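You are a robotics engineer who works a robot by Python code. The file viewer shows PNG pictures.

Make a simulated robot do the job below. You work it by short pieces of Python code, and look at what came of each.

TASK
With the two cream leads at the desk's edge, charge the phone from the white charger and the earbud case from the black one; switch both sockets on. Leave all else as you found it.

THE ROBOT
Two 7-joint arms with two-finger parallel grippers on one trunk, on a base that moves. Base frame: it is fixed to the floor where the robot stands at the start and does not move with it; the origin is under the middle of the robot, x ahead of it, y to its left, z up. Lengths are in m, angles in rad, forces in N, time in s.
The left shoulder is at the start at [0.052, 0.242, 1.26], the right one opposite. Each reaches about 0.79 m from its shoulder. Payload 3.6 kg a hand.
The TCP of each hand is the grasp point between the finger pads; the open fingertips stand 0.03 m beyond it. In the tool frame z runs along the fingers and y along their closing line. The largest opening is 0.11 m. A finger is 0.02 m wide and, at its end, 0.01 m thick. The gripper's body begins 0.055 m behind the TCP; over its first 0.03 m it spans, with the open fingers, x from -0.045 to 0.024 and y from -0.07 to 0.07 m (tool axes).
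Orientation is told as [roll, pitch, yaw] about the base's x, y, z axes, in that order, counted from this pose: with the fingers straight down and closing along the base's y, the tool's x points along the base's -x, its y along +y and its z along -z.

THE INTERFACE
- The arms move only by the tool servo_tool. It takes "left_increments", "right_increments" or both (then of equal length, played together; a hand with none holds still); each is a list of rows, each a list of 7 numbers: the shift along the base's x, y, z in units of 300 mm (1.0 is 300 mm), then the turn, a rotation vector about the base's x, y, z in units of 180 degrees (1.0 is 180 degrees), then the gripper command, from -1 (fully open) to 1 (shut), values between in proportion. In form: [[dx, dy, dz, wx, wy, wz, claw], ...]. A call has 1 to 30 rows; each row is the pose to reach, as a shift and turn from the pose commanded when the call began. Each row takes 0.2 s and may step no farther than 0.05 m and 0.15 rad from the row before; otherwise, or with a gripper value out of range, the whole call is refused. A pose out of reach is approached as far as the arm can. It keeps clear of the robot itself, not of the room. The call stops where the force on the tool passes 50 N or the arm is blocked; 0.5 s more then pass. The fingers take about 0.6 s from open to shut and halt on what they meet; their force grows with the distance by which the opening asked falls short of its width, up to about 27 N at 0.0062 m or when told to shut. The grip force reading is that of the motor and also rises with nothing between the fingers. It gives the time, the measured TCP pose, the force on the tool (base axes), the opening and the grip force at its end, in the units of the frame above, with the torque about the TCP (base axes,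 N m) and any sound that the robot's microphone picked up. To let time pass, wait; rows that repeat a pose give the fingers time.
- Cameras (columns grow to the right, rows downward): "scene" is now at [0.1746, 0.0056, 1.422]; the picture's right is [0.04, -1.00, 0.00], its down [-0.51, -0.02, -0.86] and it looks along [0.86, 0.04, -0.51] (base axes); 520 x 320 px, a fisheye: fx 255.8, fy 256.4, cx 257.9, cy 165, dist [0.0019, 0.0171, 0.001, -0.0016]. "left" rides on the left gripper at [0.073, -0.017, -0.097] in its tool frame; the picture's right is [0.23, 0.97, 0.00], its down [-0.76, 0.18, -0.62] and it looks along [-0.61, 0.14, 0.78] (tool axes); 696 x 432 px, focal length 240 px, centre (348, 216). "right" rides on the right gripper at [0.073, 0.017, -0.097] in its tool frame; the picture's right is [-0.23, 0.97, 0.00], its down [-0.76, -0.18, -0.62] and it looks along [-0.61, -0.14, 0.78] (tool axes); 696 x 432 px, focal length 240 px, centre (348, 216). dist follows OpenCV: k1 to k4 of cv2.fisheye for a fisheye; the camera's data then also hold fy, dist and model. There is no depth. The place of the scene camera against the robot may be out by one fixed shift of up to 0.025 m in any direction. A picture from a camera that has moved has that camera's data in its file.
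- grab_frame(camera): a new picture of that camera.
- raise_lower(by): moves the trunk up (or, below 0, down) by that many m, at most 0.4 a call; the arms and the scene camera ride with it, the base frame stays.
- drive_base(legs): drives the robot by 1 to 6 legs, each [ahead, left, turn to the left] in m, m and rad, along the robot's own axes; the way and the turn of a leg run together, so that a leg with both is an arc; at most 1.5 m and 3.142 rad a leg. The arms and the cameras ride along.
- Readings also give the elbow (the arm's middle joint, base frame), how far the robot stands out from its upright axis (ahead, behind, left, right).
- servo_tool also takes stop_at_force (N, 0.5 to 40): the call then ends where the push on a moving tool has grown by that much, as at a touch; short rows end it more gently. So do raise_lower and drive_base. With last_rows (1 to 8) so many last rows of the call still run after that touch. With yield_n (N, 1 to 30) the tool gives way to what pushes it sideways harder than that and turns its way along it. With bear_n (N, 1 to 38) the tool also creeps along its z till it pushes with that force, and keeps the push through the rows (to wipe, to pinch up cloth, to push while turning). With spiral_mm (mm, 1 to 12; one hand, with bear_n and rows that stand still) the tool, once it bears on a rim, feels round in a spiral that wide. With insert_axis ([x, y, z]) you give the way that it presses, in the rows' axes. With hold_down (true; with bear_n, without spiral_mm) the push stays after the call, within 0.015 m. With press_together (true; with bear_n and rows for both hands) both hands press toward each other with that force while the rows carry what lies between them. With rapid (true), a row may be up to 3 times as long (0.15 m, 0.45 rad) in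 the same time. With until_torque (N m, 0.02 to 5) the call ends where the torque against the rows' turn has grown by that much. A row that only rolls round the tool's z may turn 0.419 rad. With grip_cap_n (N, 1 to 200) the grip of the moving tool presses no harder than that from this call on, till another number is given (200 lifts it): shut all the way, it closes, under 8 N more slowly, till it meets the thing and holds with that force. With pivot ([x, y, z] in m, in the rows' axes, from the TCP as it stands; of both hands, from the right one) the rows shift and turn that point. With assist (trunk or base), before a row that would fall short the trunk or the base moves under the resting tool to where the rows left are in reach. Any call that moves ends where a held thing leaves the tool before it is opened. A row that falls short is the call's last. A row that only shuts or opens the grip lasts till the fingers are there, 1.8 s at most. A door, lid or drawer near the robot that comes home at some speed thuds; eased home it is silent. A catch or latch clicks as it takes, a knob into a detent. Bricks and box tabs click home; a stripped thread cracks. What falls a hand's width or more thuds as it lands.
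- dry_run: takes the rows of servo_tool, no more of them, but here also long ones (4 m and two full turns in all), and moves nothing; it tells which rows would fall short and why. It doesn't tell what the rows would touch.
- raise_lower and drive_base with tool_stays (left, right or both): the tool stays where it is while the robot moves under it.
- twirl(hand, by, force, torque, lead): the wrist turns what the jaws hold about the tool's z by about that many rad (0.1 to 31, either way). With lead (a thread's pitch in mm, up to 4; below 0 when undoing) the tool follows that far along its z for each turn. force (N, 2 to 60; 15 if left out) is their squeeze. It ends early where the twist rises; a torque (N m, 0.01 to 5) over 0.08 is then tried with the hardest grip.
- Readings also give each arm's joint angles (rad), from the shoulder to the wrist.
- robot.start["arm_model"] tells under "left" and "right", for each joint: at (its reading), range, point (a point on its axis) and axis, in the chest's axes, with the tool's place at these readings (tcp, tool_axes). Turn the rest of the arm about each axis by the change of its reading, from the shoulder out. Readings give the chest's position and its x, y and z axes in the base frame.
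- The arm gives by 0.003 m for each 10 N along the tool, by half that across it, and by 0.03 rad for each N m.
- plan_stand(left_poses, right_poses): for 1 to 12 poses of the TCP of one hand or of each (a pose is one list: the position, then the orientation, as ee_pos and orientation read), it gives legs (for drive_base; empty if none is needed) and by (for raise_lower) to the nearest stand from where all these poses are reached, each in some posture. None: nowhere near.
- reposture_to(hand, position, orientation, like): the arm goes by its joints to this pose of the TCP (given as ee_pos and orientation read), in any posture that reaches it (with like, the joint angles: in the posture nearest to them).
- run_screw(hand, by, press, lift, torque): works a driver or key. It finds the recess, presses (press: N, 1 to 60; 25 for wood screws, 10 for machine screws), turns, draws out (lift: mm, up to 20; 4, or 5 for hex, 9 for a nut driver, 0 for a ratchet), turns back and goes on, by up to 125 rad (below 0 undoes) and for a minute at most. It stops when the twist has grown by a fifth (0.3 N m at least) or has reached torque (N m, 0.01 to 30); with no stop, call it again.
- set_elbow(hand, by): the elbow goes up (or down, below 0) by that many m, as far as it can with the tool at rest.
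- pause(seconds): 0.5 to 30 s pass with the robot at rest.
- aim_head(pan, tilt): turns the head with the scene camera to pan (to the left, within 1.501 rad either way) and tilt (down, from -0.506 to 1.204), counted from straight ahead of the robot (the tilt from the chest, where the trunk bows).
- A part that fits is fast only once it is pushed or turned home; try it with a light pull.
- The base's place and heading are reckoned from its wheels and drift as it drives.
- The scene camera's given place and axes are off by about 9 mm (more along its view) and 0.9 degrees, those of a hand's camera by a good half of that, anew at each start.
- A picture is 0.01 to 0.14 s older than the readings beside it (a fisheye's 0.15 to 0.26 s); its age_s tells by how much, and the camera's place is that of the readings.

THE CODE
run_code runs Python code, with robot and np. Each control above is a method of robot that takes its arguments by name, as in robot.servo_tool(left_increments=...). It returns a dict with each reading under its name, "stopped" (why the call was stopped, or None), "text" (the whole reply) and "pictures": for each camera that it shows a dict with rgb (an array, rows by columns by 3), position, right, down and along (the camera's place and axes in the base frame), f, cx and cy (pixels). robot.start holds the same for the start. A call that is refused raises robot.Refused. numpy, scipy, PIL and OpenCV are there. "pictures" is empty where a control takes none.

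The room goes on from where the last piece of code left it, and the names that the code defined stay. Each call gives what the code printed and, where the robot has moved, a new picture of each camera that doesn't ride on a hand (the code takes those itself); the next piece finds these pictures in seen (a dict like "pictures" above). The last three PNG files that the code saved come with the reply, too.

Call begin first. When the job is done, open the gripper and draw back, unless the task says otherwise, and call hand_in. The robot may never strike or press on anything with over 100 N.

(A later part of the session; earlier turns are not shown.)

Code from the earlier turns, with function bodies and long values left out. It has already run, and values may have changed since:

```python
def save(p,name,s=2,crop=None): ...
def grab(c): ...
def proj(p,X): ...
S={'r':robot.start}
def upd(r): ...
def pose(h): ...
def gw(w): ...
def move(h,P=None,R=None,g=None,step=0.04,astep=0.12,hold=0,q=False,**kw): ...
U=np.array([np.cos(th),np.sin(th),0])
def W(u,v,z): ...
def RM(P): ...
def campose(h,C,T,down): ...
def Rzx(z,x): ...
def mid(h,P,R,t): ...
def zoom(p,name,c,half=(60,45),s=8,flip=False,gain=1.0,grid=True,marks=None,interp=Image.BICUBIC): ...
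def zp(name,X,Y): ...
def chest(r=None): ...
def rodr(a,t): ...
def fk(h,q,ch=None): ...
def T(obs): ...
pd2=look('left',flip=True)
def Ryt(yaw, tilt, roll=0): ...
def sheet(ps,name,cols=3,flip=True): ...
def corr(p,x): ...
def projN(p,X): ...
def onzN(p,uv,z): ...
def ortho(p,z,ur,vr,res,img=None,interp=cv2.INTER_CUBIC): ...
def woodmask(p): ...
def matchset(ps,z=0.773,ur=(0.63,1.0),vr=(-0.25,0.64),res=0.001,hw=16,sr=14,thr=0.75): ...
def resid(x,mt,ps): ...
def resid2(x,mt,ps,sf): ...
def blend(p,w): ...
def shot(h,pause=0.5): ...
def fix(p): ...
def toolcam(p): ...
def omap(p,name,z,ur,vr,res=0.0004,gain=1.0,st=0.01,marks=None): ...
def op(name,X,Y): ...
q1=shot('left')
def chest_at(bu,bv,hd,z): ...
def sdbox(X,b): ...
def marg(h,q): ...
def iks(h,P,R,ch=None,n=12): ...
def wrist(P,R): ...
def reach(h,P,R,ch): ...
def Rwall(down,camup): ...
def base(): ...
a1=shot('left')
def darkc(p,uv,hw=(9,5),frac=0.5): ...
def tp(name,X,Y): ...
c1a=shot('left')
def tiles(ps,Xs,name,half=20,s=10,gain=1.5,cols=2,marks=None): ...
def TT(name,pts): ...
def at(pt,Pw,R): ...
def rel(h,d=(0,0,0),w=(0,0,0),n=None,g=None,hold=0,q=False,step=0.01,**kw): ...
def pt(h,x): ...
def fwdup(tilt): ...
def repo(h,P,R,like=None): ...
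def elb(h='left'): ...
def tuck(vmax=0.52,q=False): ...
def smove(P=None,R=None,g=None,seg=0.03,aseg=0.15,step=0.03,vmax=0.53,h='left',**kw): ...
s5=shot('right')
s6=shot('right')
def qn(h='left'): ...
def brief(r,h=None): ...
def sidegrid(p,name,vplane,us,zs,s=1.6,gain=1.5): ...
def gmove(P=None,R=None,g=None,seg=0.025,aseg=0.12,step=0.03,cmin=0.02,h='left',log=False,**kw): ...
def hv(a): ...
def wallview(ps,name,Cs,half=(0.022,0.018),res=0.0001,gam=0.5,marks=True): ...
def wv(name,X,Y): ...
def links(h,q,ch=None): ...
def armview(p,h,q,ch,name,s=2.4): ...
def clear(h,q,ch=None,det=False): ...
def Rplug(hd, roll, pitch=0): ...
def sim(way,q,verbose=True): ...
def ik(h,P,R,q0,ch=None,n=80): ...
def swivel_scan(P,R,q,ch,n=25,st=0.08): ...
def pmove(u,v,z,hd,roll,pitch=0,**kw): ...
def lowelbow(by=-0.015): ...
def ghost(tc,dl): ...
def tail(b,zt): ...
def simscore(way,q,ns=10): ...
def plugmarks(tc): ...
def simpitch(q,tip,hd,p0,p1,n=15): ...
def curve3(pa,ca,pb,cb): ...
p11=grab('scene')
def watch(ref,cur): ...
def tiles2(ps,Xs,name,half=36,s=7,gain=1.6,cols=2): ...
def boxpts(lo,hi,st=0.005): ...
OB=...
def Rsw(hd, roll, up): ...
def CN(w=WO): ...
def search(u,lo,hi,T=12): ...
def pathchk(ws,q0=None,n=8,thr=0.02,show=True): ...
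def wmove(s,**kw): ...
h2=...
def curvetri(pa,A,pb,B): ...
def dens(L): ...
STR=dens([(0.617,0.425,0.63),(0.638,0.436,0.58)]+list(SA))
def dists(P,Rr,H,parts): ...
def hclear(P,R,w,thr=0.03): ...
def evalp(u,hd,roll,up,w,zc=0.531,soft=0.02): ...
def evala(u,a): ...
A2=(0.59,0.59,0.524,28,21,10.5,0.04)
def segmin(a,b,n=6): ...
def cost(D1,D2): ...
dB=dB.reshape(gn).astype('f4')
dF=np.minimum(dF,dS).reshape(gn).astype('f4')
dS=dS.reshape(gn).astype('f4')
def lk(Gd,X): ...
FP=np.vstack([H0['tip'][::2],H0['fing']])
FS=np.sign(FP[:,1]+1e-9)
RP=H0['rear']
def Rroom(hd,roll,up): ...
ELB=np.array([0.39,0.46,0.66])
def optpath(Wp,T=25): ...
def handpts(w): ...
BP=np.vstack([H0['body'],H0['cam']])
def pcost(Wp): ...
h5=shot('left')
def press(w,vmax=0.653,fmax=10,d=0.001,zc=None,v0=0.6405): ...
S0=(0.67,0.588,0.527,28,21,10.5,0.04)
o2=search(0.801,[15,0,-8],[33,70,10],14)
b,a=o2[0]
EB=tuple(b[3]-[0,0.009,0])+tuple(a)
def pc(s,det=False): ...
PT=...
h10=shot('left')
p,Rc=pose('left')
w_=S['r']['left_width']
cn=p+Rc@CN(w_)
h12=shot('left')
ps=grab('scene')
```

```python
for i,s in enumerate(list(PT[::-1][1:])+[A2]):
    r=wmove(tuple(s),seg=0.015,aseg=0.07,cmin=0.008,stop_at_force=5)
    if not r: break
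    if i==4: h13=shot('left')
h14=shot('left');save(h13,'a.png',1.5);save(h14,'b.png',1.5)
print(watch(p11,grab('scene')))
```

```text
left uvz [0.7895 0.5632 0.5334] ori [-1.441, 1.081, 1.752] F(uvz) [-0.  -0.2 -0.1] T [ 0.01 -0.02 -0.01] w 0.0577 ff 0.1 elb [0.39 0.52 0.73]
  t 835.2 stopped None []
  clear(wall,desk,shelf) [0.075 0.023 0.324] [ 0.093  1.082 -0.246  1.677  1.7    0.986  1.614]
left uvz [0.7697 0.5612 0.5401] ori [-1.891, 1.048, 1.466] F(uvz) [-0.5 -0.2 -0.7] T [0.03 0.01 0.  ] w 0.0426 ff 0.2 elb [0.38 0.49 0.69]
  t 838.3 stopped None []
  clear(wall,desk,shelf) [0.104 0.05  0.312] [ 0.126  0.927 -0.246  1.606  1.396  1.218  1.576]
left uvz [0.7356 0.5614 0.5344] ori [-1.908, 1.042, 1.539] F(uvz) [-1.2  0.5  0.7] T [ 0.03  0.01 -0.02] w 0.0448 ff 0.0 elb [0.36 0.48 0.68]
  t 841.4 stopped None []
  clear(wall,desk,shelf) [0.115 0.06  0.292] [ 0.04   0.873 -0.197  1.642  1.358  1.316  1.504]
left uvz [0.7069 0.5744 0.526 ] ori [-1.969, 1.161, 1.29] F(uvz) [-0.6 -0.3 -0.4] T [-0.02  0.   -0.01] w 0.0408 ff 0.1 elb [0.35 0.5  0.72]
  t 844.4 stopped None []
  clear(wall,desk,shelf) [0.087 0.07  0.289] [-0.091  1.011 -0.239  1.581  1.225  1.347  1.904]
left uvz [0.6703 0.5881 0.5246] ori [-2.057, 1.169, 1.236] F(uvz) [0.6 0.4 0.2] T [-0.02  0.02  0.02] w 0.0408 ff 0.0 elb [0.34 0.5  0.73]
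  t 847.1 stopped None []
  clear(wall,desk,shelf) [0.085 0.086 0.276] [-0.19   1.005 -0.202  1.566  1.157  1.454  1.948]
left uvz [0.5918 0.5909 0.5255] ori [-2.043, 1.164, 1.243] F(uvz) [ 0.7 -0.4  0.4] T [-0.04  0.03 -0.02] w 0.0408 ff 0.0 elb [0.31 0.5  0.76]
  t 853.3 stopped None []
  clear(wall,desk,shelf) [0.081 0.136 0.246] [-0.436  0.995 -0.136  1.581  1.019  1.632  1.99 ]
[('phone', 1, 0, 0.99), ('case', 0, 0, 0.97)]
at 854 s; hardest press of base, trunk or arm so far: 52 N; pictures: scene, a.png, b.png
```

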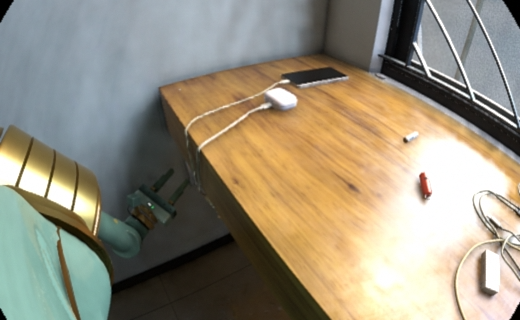

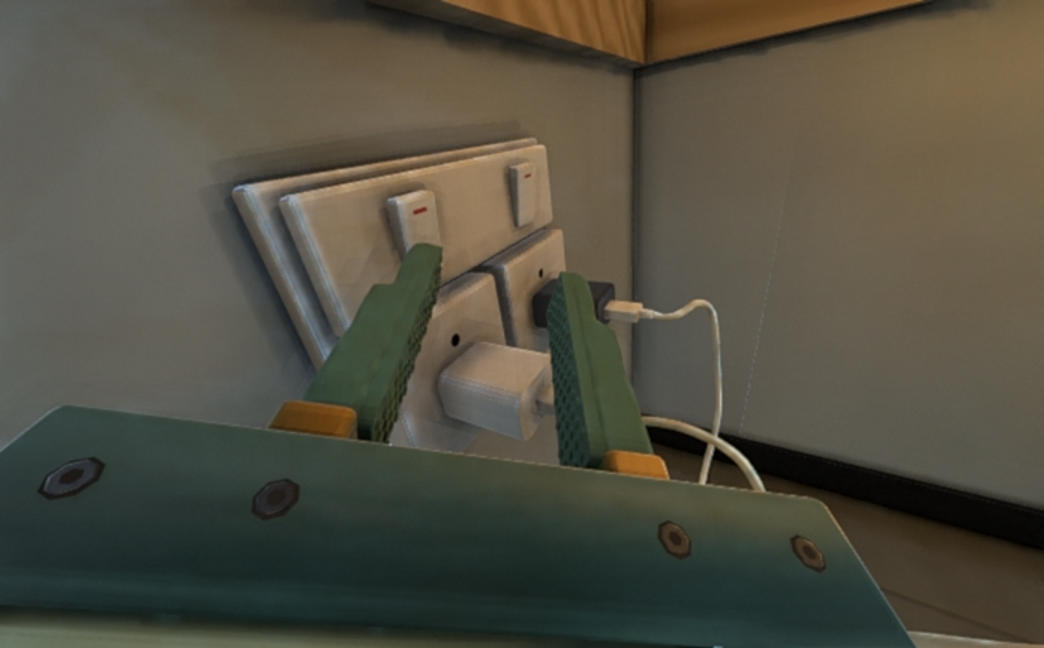

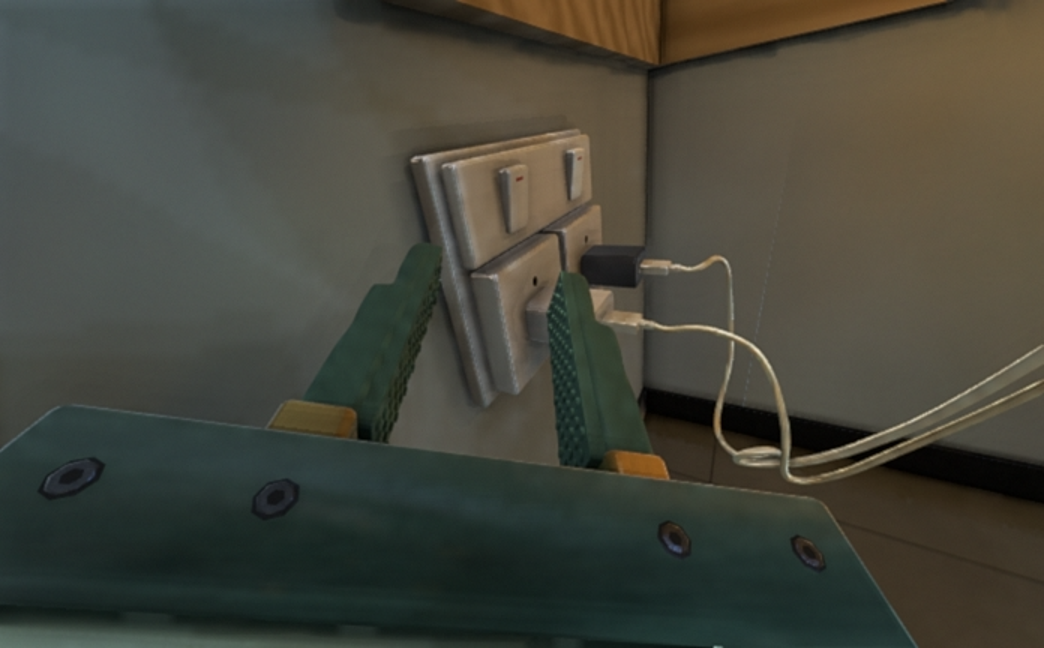

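```python
V1=(0.53,0.55,0.53,25,0,15,0.10);V2=(0.50,0.48,0.55,20,0,30,0.10);V3=(0.50,0.36,0.55,35,0,30,0.10)
pathchk([A2,V1,V2,V3])
r=wmove(V1)
if r: k1=shot('left');save(k1,'a.png',2);r=wmove(V2)
if r: k2=shot('left');save(k2,'b.png',2);r=wmove(V3)
if r: k3=shot('left');save(k3,'c.png',2)
```

```text
[ 0.53  0.55  0.53 25.    0.   15.    0.1 ] arm [0.087 0.145] elb [0.28 0.49 0.76] mg 0.63 []
[ 0.5   0.48  0.55 20.    0.   30.    0.1 ] arm [0.113 0.167] elb [0.24 0.43 0.72] mg 0.67 []
[ 0.5   0.36  0.55 35.    0.   30.    0.1 ] arm [0.174 0.167] elb [0.2  0.33 0.69] mg 0.71 []
left uvz [0.5317 0.55   0.5301] ori [3.144, 1.311, 0.063] F(uvz) [-0.5 -0.5  0.4] T [-0.02  0.01 -0.03] w 0.0996 ff 0.1 elb [0.28 0.48 0.76]
  t 856.7 stopped None []
  clear(wall,desk,shelf) [0.107 0.166 0.214] [-0.527  0.911 -0.183  1.597  0.745  1.881  2.264]
left uvz [0.4981 0.4804 0.5497] ori [3.134, 1.054, -0.036] F(uvz) [ 0.1 -0.4 -0.7] T [-0.   -0.02 -0.02] w 0.0996 ff 0.0 elb [0.24 0.44 0.73]
  t 860.3 stopped None []
  clear(wall,desk,shelf) [0.161 0.167 0.172] [-0.496  0.682 -0.136  1.578  0.265  2.089  2.18 ]
left uvz [0.5    0.3621 0.5487] ori [-3.143, 1.045, 0.225] F(uvz) [ 0.6 -0.3  0. ] T [-0.03 -0.04  0.02] w 0.0996 ff 0.1 elb [0.21 0.34 0.69]
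  t 864.6 stopped None []
  clear(wall,desk,shelf) [0.27  0.167 0.153] [-0.429  0.332 -0.23   1.756  0.15   1.993  1.869]
at 865 s; hardest press of base, trunk or arm so far: 52 N; pictures: scene, a.png, b.png, c.png
```

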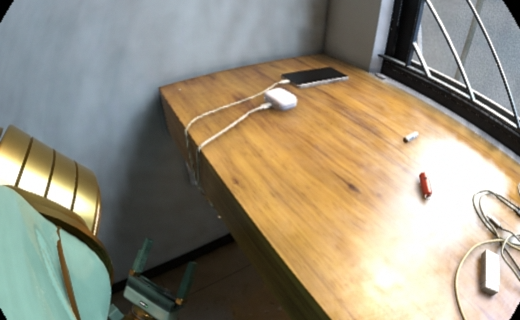

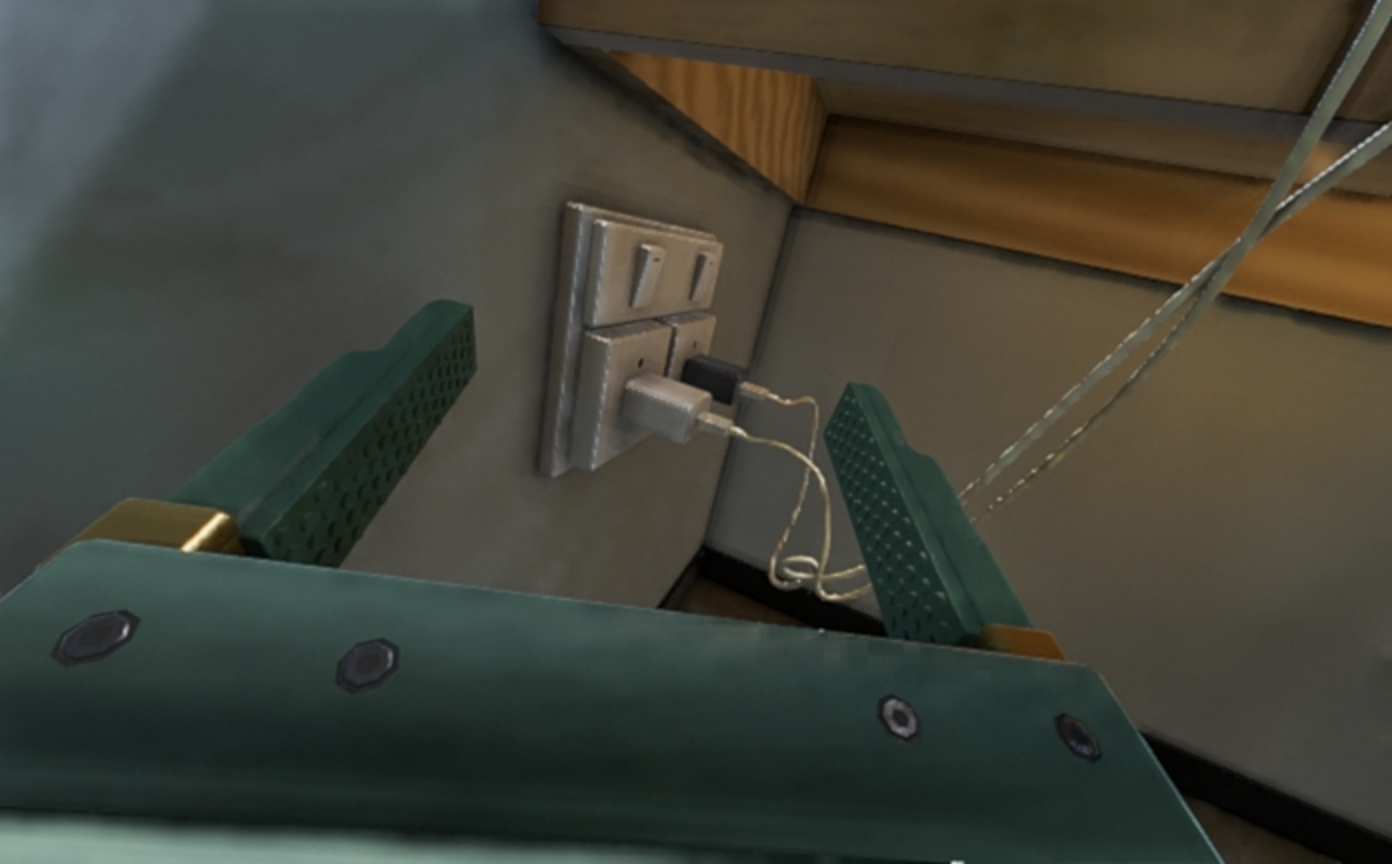

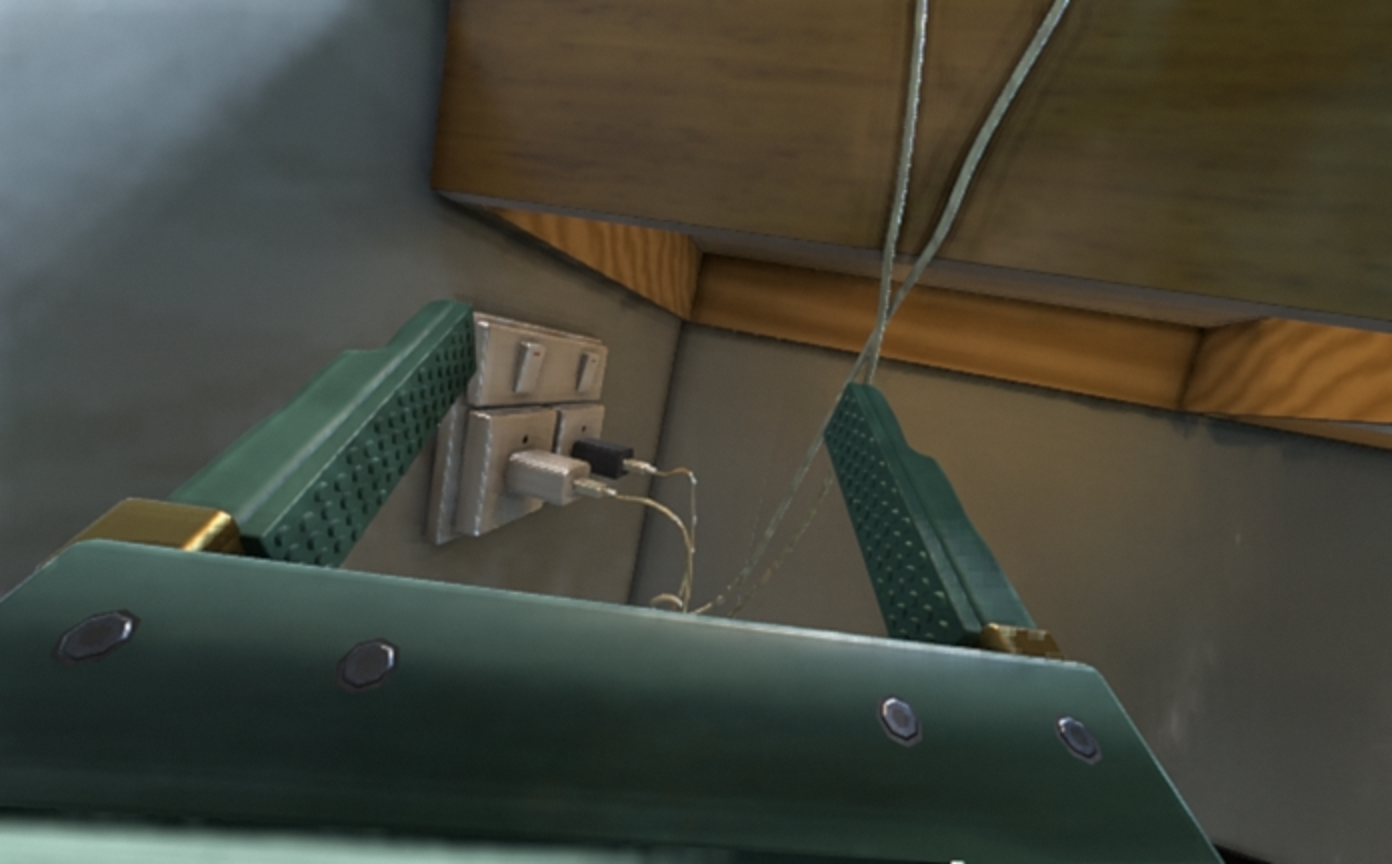

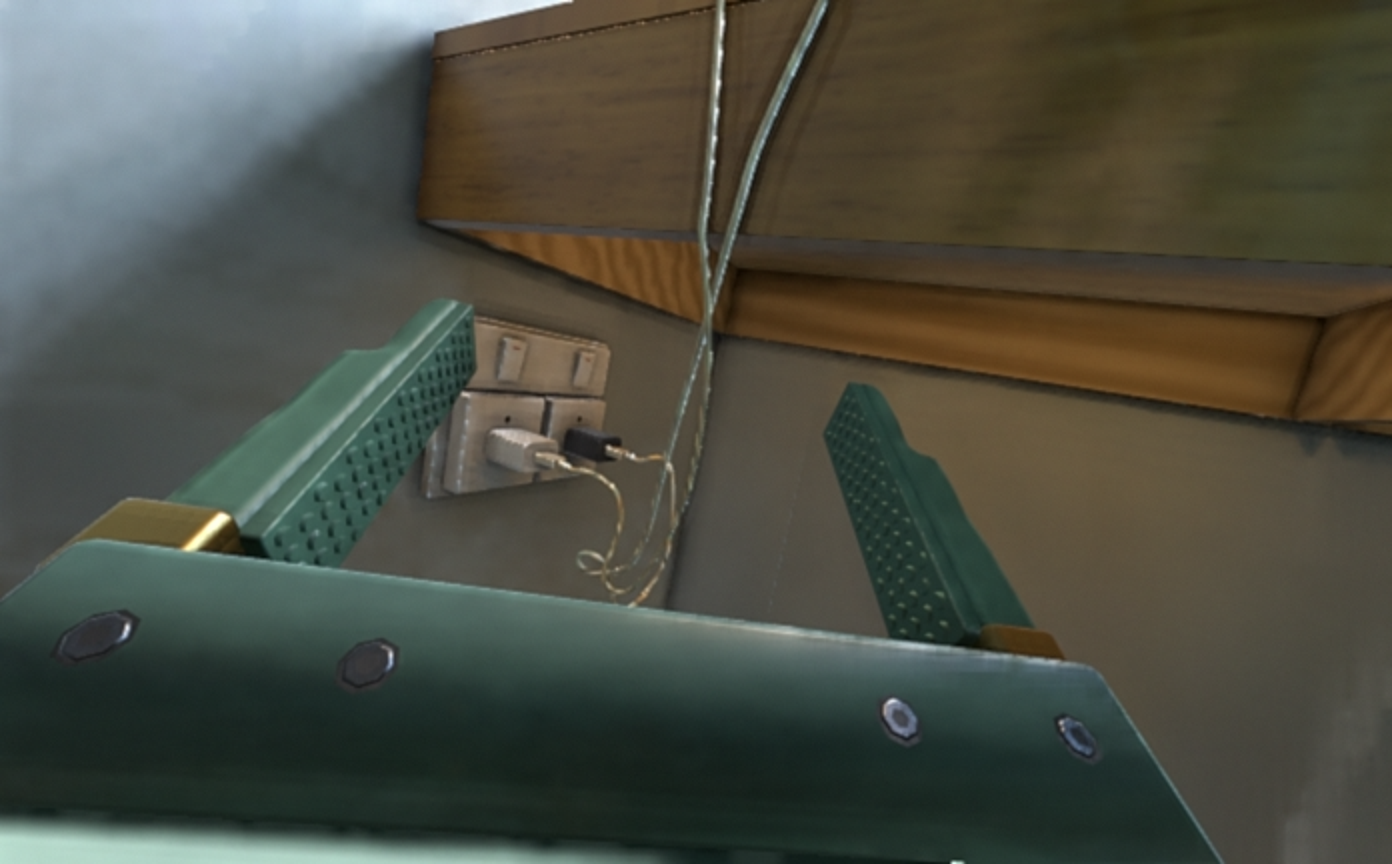

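```python
tiles2([h5,h14,k1,h2],[W(0.802,0.59,0.469),W(0.802,0.59,0.469),W(0.707,0.59,0.469),W(0.707,0.59,0.469)],'a.png',half=30,s=8,gain=1.5)
zoom(k3,'b.png',(330,220),(70,95),5,False,1.6,grid=False)
zoom(h14,'c.png',(500,270),(70,60),7,False,1.5,grid=False)
print(S['r']['trunk travel left (down, up)'],S['r']['stands out'],base())
```

```text
[0.002, 0.765] [0.673, 0.317, 0.426, 0.59] (np.float64(0.23224399213445046), np.float64(-0.001593147028157256), np.float64(0.35785735967262483))
at 865 s; hardest press of base, trunk or arm so far: 52 N; pictures: a.png, b.png, c.png
```

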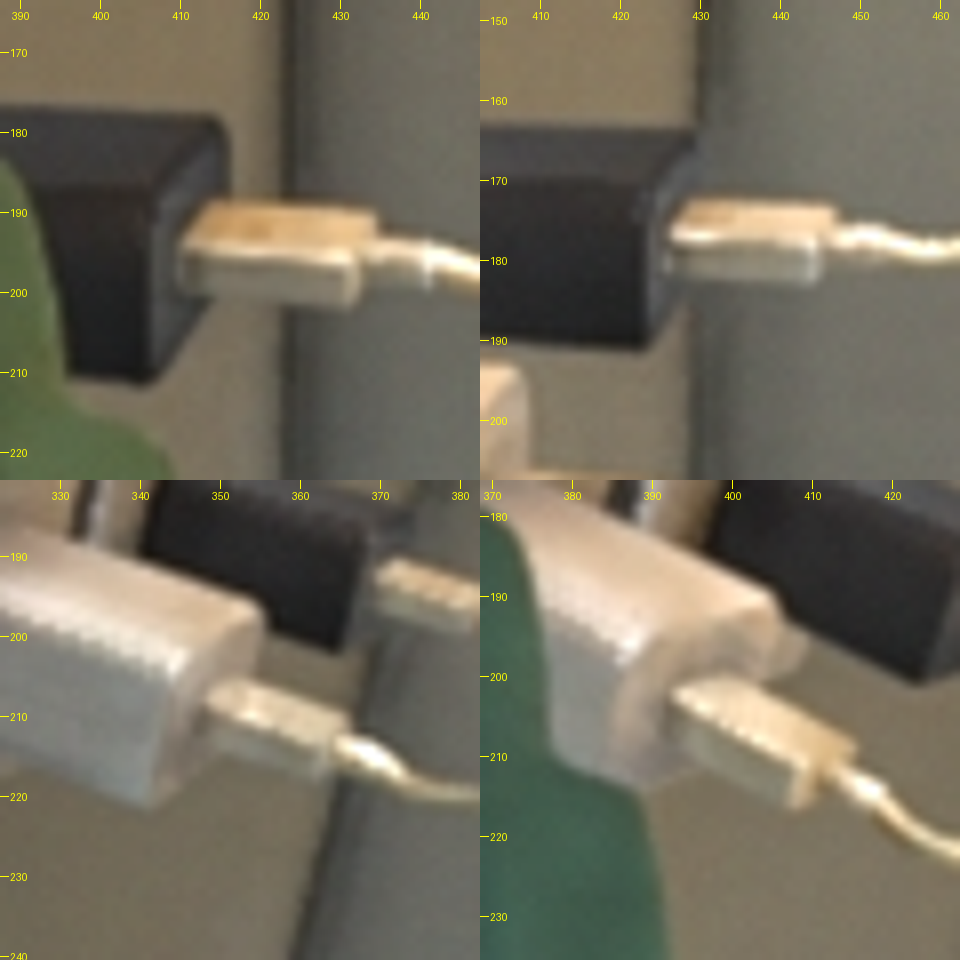

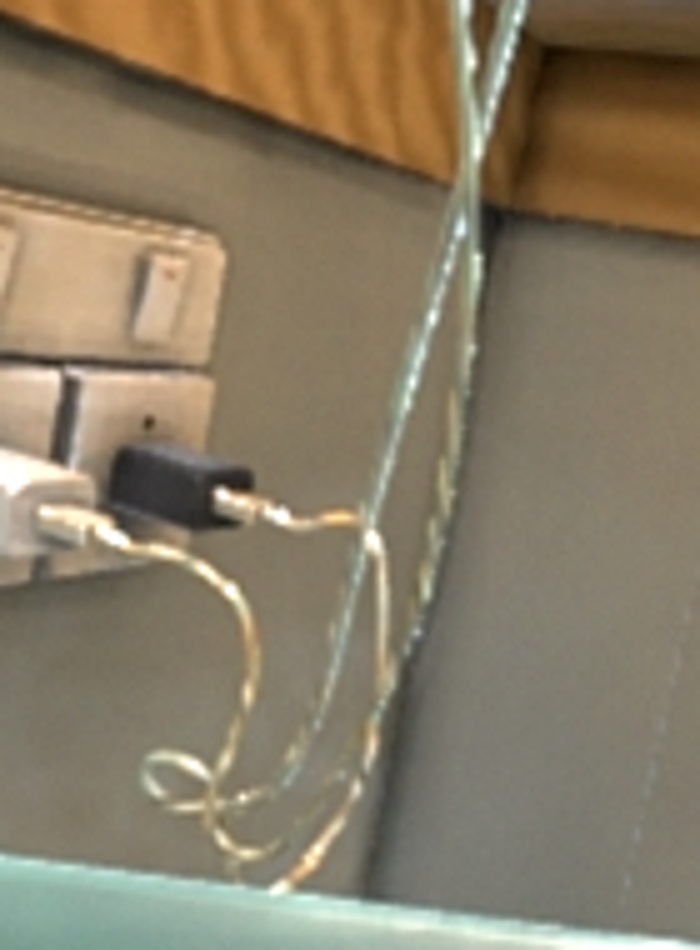

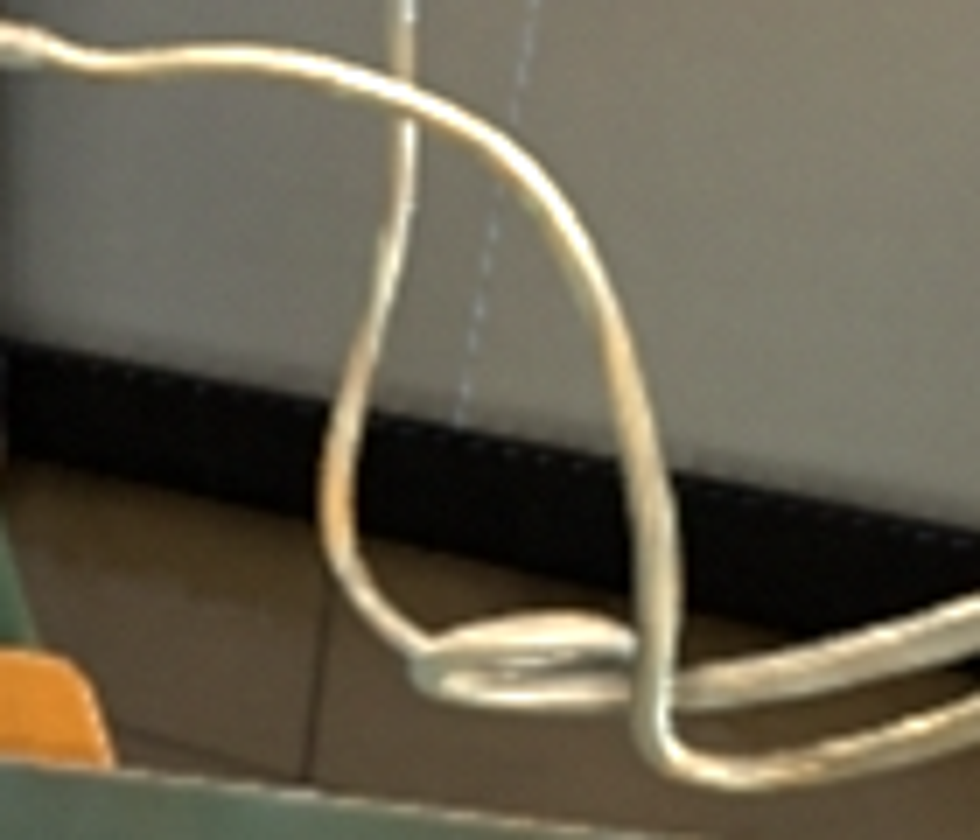

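```python
r=wmove((0.50,0.32,0.57,20,0,0,0.10))
for i in range(5):
    r=upd(robot.raise_lower(by=0.07))
    print(r['stopped'],'L',np.round(RM(r['left_ee_pos']),3),'R',np.round(RM(r['right_ee_pos']),3),'elb',np.round(elb(),2),np.round(clear('left',qn(),det=True),3),qn(),np.round(RM(chest()[0]),3))
    if r['stopped'] or RM(r['left_ee_pos'])[0]>0.54 or clear('left',qn())<0.05: break
```

```text
left uvz [0.5007 0.3205 0.5712] ori [1.647, 1.57, -1.513] F(uvz) [0.3 0.3 0.7] T [ 0.01 -0.01 -0.01] w 0.0996 ff 0.0 elb [0.2  0.42 0.77]
  t 868.9 stopped None []
  clear(wall,desk,shelf) [0.186 0.167 0.135] [-0.717  0.644 -0.412  2.199  0.625  1.576  1.803]
None L [0.503 0.322 0.643] R [ 0.87  -0.315  1.017] elb [0.21 0.46 0.82] [0.15  0.188 0.15 ] [-0.653  0.796 -0.548  2.238  0.74   1.696  1.627] [0.384 0.002 0.955]
None L [0.501 0.322 0.712] R [ 0.869 -0.316  1.086] elb [0.21 0.47 0.87] [0.134 0.187 0.157] [-0.583  0.874 -0.648  2.255  0.848  1.747  1.522] [0.351 0.002 1.025]
None L [0.502 0.322 0.783] R [ 0.869 -0.316  1.157] elb [0.21 0.48 0.93] [0.126 0.189 0.159] [-0.534  0.909 -0.702  2.258  0.946  1.752  1.468] [0.32  0.002 1.096]
None L [0.502 0.322 0.853] R [ 0.869 -0.315  1.228] elb [0.2  0.48 0.99] [0.125 0.205 0.175] [-0.508  0.92  -0.724  2.257  1.035  1.731  1.438] [0.294 0.002 1.166]
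None L [0.501 0.323 0.923] R [ 0.869 -0.315  1.298] elb [0.19 0.48 1.05] [0.127 0.236 0.2  ] [-0.501  0.915 -0.719  2.25   1.1    1.698  1.428] [0.272 0.001 1.232]
at 876 s; hardest press of base, trunk or arm so far: 52 N; pictures: scene
```

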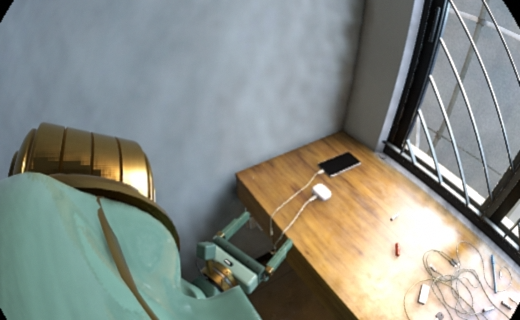

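```python
L1=(0.70,0.40,0.89,15,0,-10,0.10);L2=(0.79,0.43,0.84,15,0,-10,0.10)
qq=qn()
for s in (L1,L2):
    qq=ik('left',W(*s[:3]),Rsw(*s[3:6]),qq);print(np.round(qq,2),np.round(clear('left',qq,det=True),3),np.round(RM(fk('left',qq)[2][3]),2))
r=wmove(L1,cmin=0.04)
if r: m1=shot('left');save(m1,'a.png',2);r=wmove(L2,cmin=0.04)
if r: m2=shot('left');save(m2,'b.png',2)
```

```text
[ 0.11  1.04 -0.74  1.89  1.96  1.11  1.64] [0.093 0.104 0.311] [0.31 0.5  1.06]
[ 0.36  0.81 -0.77  1.39  1.92  0.77  1.87] [0.138 0.046 0.332] [0.37 0.46 1.01]
left uvz [0.7017 0.4    0.8873] ori [-0.027, 1.399, 3.002] F(uvz) [-0.   0.3 -1.1] T [ 0.02 -0.01  0.01] w 0.0996 ff 0.1 elb [0.31 0.5  1.05]
  t 882.5 stopped None []
  clear(wall,desk,shelf) [0.095 0.103 0.307] [ 0.089  1.025 -0.714  1.885  1.953  1.093  1.637]
left uvz [0.7904 0.4311 0.8406] ori [0.043, 1.398, 3.072] F(uvz) [ 0.  -0.1 -0.3] T [ 0.   -0.01  0.02] w 0.0996 ff 0.0 elb [0.37 0.45 1.01]
  t 886.2 stopped None []
  clear(wall,desk,shelf) [0.138 0.048 0.333] [ 0.356  0.805 -0.764  1.379  1.909  0.768  1.885]
at 887 s; hardest press of base, trunk or arm so far: 52 N; pictures: scene, a.png, b.png
```

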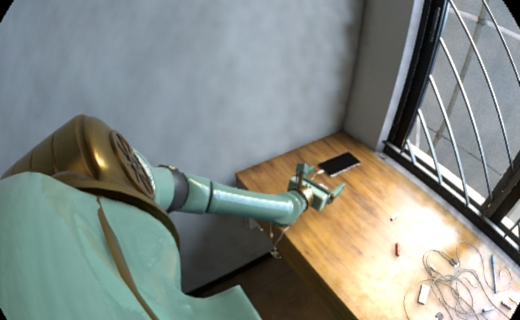

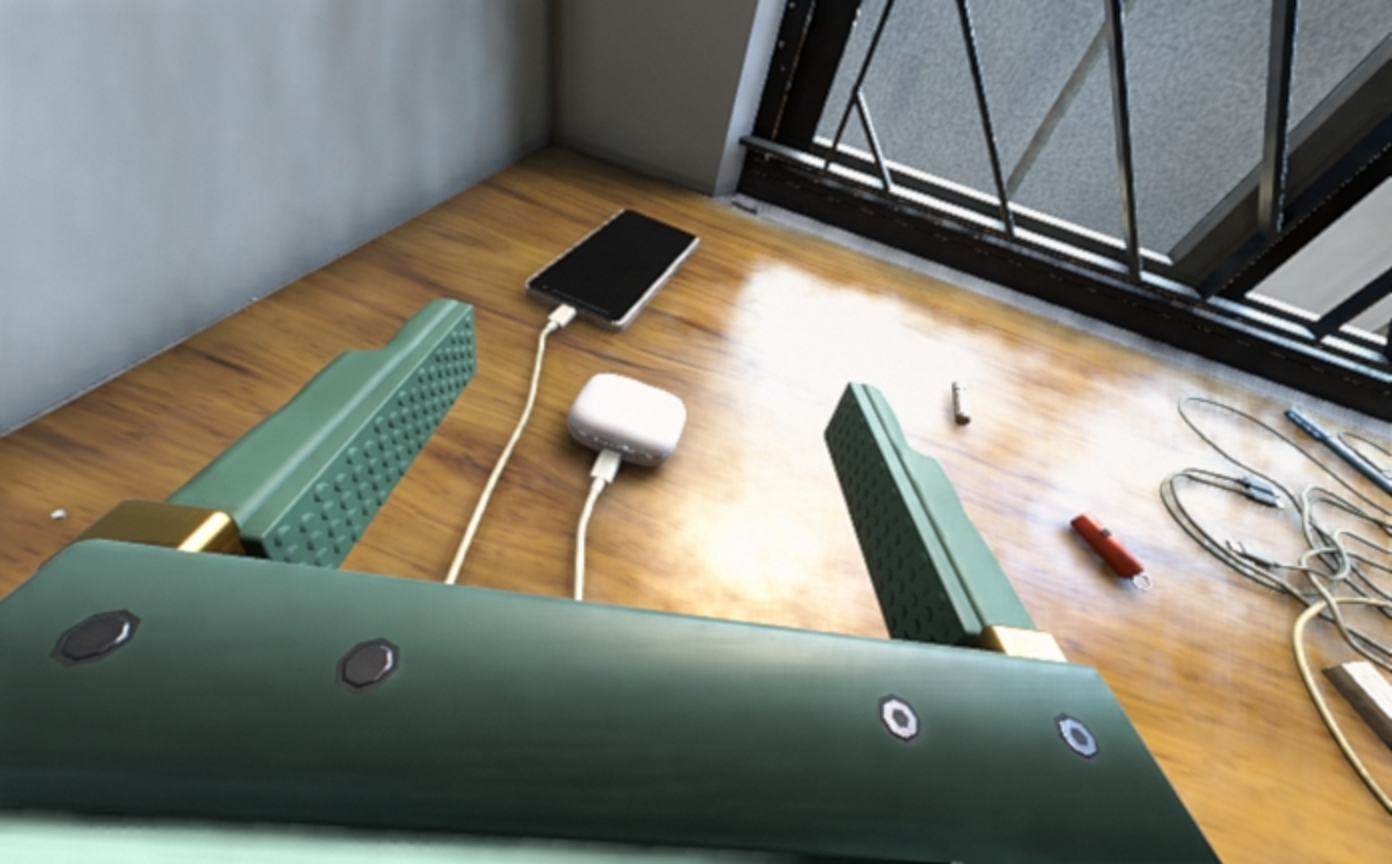

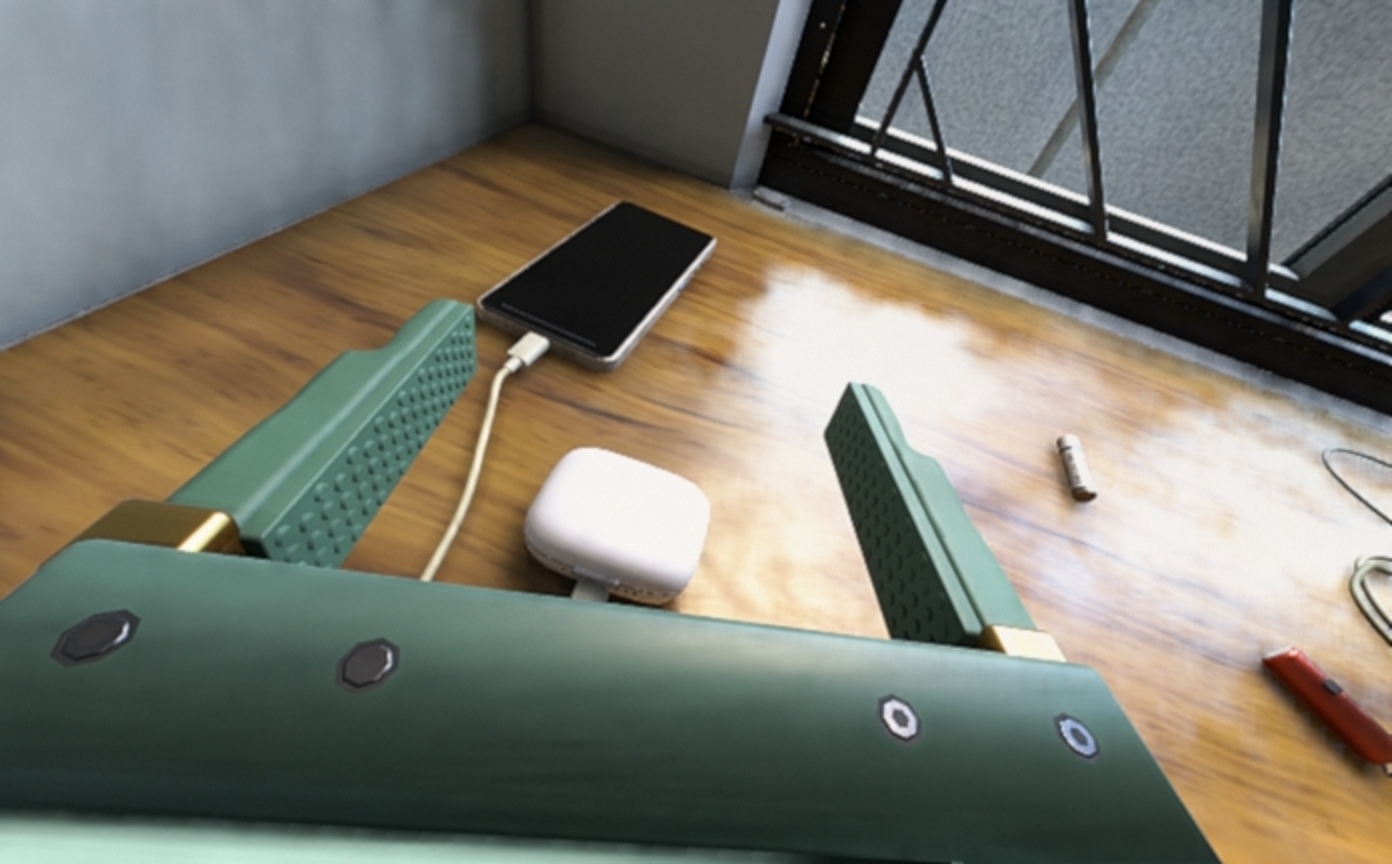

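```python
PHC=W(0.93,0.52,0.768);CSC=W(0.811,0.441,0.775)
cand=[]
for k,v in list(globals().items()):
    if isinstance(v,dict) and 'rgb' in v and 'along' in v and v['rgb'].shape[1]==696:
        for nm,X in (('ph',PHC),('cs',CSC)):
            d=X-v['position']
            if d@v['along']>0.03 and v['position'][2]>0.78:
                uv=proj(v,X)
                if 40<uv[0]<650 and 30<uv[1]<280: cand.append((nm,k,round(float(np.linalg.norm(d)),2),tuple(np.round(RM(v['position']),2).tolist())))
for nm in ('ph','cs'): print(sorted([c[1:] for c in cand if c[0]==nm],key=lambda c:c[1])[:14])
zoom(m2,'a.png',proj(m2,PHC),(70,55),7,False,2.0)
zoom(m1,'b.png',proj(m1,CSC),(45,40),10,False,0.9)
```

```text
[('s7', 0.15, (0.94, 0.37, 0.82)), ('s5', 0.19, (0.91, 0.36, 0.87)), ('c1a', 0.25, (0.72, 0.46, 0.88)), ('c1b', 0.25, (0.71, 0.56, 0.89)), ('q1', 0.27, (0.68, 0.44, 0.82)), ('m2', 0.28, (0.72, 0.42, 0.92)), ('a1', 0.29, (0.67, 0.47, 0.9)), ('pd2', 0.34, (0.74, 0.42, 1.03)), ('s6', 0.36, (0.76, 0.22, 0.9)), ('m1', 0.38, (0.63, 0.39, 0.97)), ('s4', 0.52, (0.73, 0.05, 0.84)), ('s3', 0.59, (0.68, -0.01, 0.87))]
[('q1', 0.14, (0.68, 0.44, 0.82)), ('c1a', 0.14, (0.72, 0.46, 0.88)), ('s5', 0.16, (0.91, 0.36, 0.87)), ('m2', 0.18, (0.72, 0.42, 0.92)), ('a1', 0.19, (0.67, 0.47, 0.9)), ('c1b', 0.19, (0.71, 0.56, 0.89)), ('s6', 0.25, (0.76, 0.22, 0.9)), ('pd2', 0.26, (0.74, 0.42, 1.03)), ('m1', 0.27, (0.63, 0.39, 0.97)), ('pd1', 0.32, (0.64, 0.4, 1.05)), ('s4', 0.4, (0.73, 0.05, 0.84)), ('s3', 0.48, (0.68, -0.01, 0.87)), ('b1', 0.84, (0.58, -0.32, 1.03))]
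at 887 s; hardest press of base, trunk or arm so far: 52 N; pictures: a.png, b.png
```

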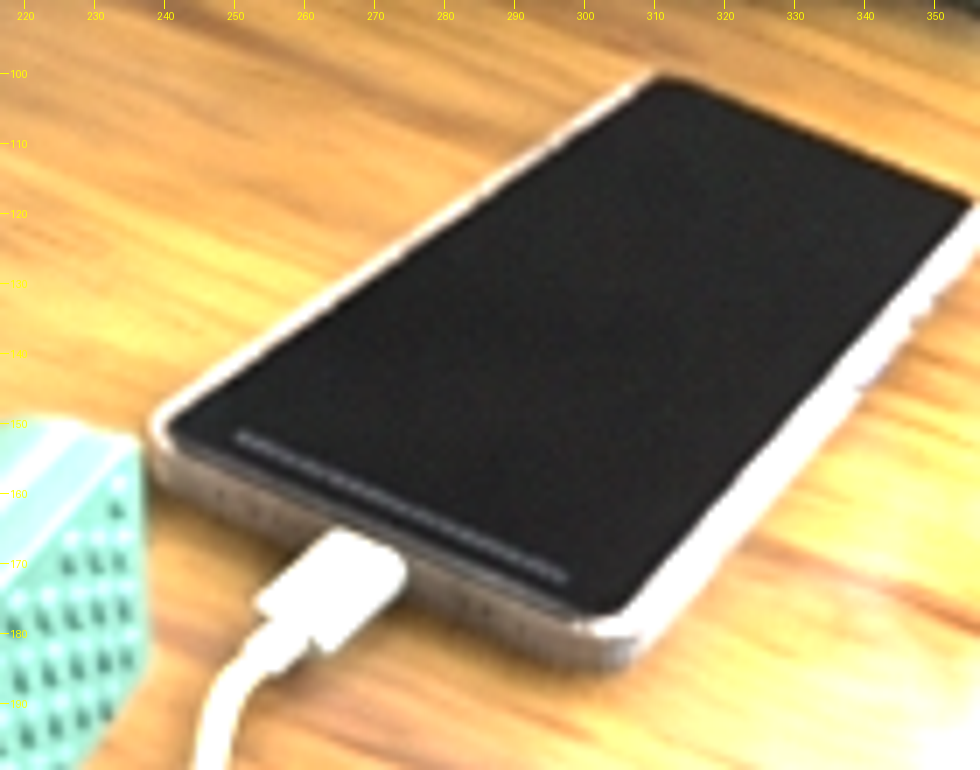

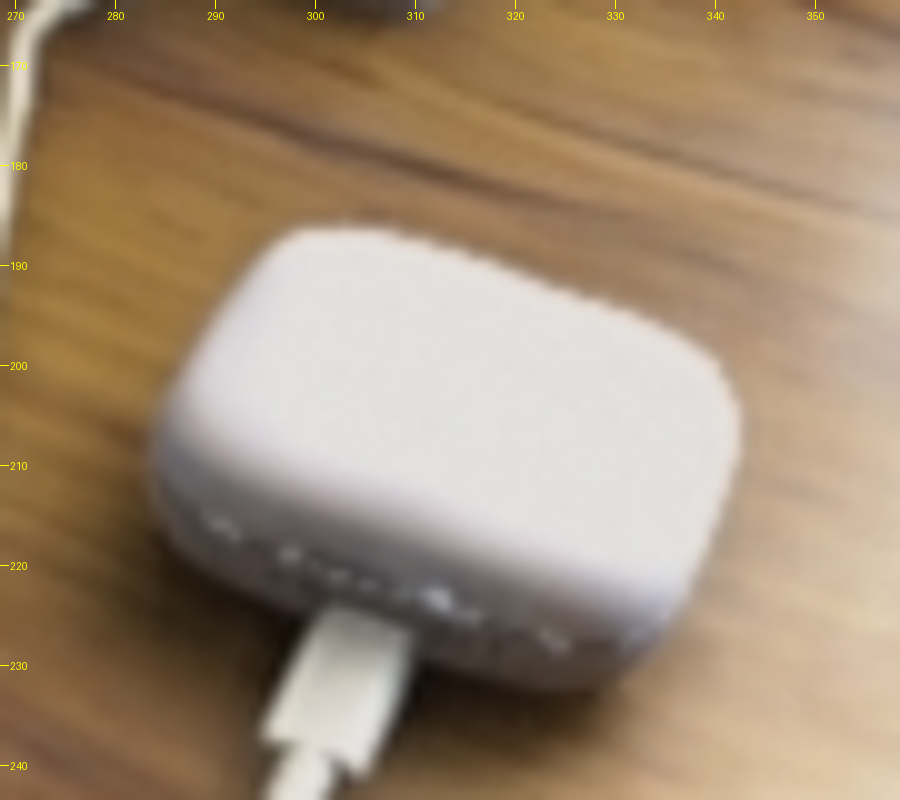

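```python
tiles2([c1a,a1,pd2,s5],[W(0.92,0.52,0.768)]*4,'a.png',half=60,s=4,gain=2.0)
tiles2([s5,s6,q1,c1a],[CSC]*4,'b.png',half=70,s=4,gain=1.0)
```

```text
at 887 s; hardest press of base, trunk or arm so far: 52 N; pictures: a.png, b.png
```

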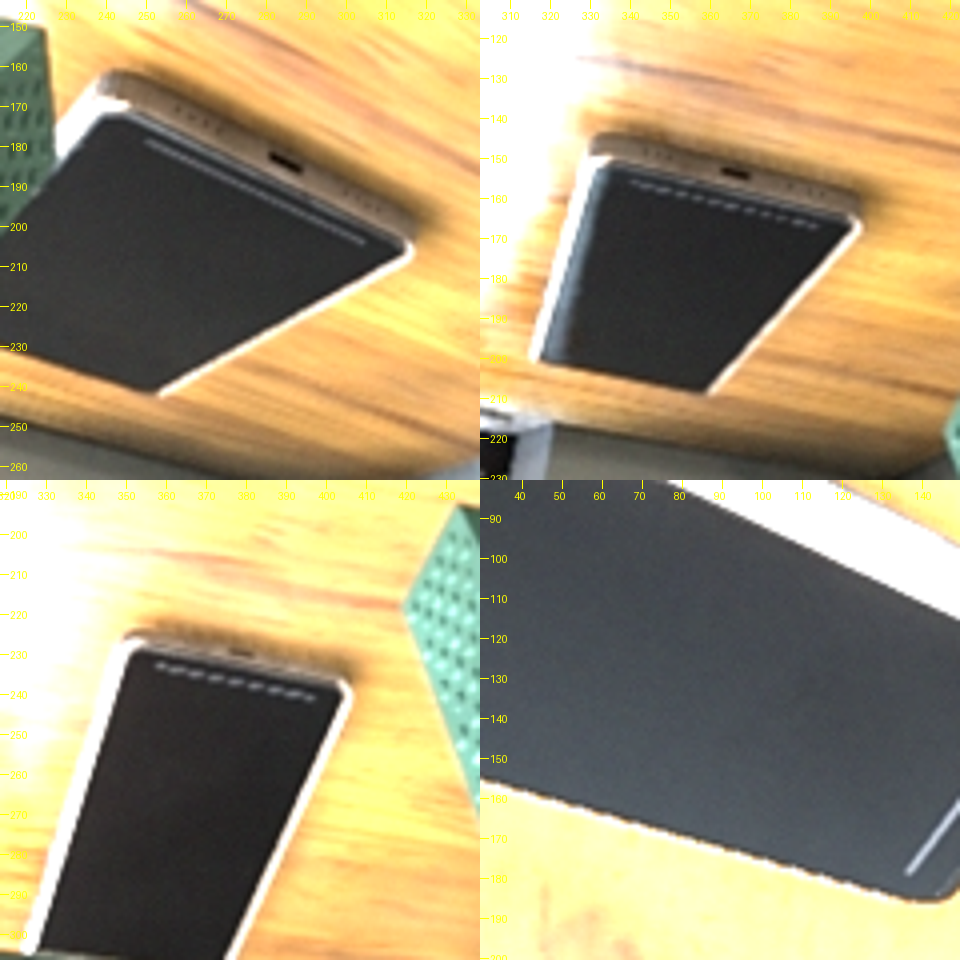

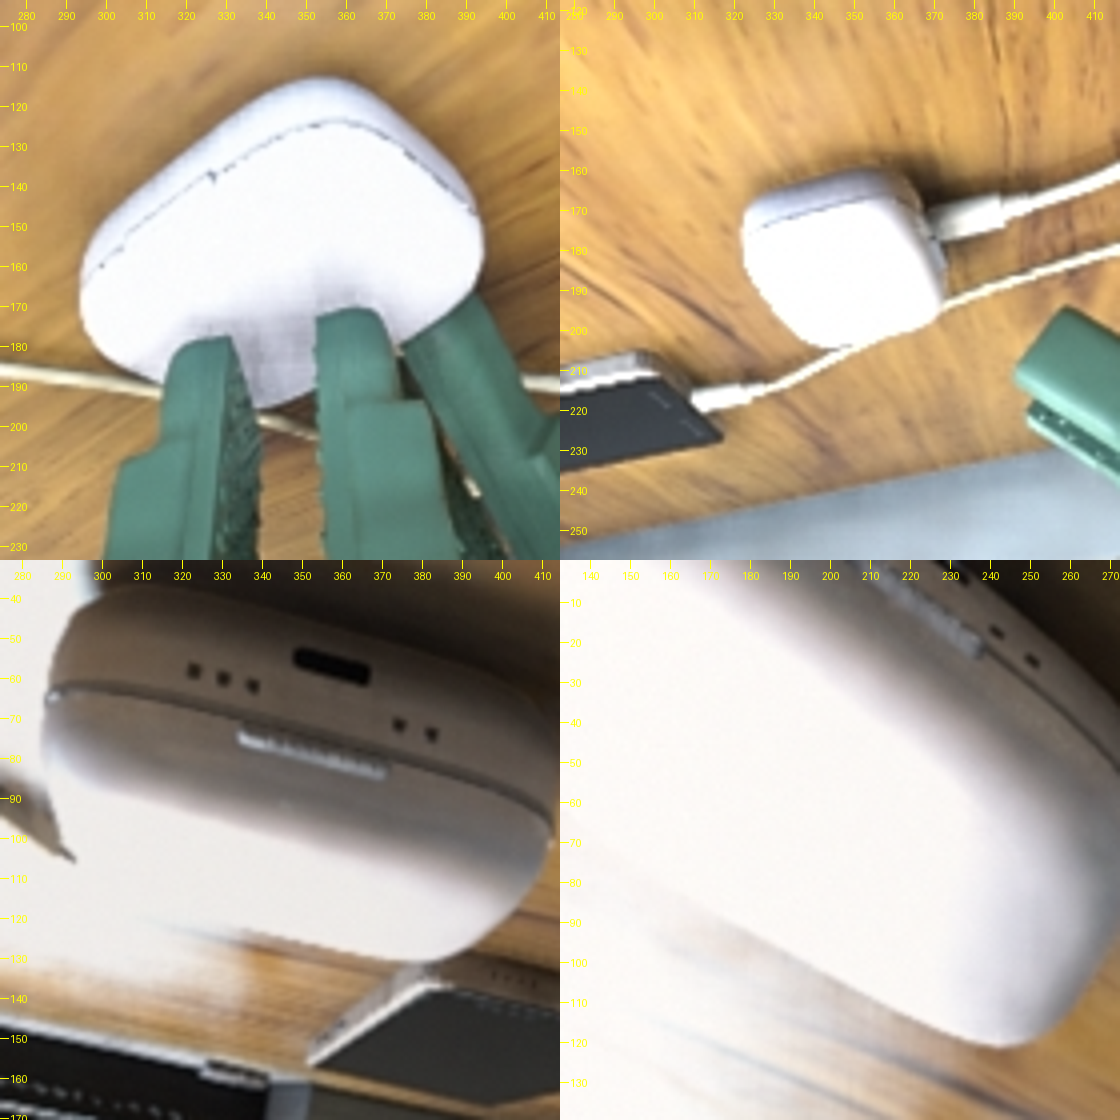

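```python
r=wmove((0.70,0.39,0.92,15,0,-10,0.10),cmin=0.04)
if r: m3=shot('left');r=gmove(W(0.56,0.31,0.98),Rsw(15,0,-10),g=-1,cmin=0.04)
p,Rc=pose('right');r=move('right',W(0.60,-0.29,1.10),Rc,g=-1,step=0.025,stop_at_force=10)
r=upd(robot.aim_head(pan=0.15,tilt=0.85))
r=upd(robot.pause(seconds=3));print(r['left_width'],r['right_width'],r['hardest press of base, trunk or arm so far'],r['stops so far'])
mf=shot('left');save(mf,'a.png',2);pf=grab('scene');save(pf,'b.png',2.5)
save(robot.start['pictures']['scene'],'c.png',2.5)
```

```text
left uvz [0.701  0.3909 0.9196] ori [0.018, 1.398, 3.051] F(uvz) [-0.6  0.1  0.5] T [-0.01  0.03 -0.02] w 0.0996 ff 0.1 elb [0.31 0.51 1.07]
  t 890.6 stopped None []
  clear(wall,desk,shelf) [0.089 0.132 0.315] [ 0.093  1.063 -0.695  1.991  2.019  1.154  1.541]
GUARD 6 7 [0.0951 0.2462 0.2749]
left uvz [0.562  0.3122 0.9769] ori [0.008, 1.4, 3.035] F(uvz) [ 0.6 -0.3  0.3] T [-0.01 -0.04  0.03] w 0.1097 ff 0.0 elb [0.25 0.51 1.08]
  t 895.7 stopped None ['left hand out of reach, approached as far as the arm can: row 1 (row 1: joint 4 at its end (1 is at the shoulder); short by 0.004 m and 0.0 rad)']
right uvz [ 0.6516 -0.2943  1.1353] ori [-0.005, -0.79, -0.202] F(uvz) [ 0.4 -0.3 -0.3] T [ 0.02 -0.02  0.01] w 0.1096 ff 0.0 elb [ 0.35 -0.55  1.23]
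  t 906.9 stopped None ['right hand out of reach, approached as far as the arm can: row 12 (row 12: joint 4 at its end (1 is at the shoulder); short by 0.016 m and 0.0 rad)']
0.1097 0.1096 52 N 1
at 912 s; hardest press of base, trunk or arm so far: 52 N; pictures: scene, a.png, b.png, c.png
```

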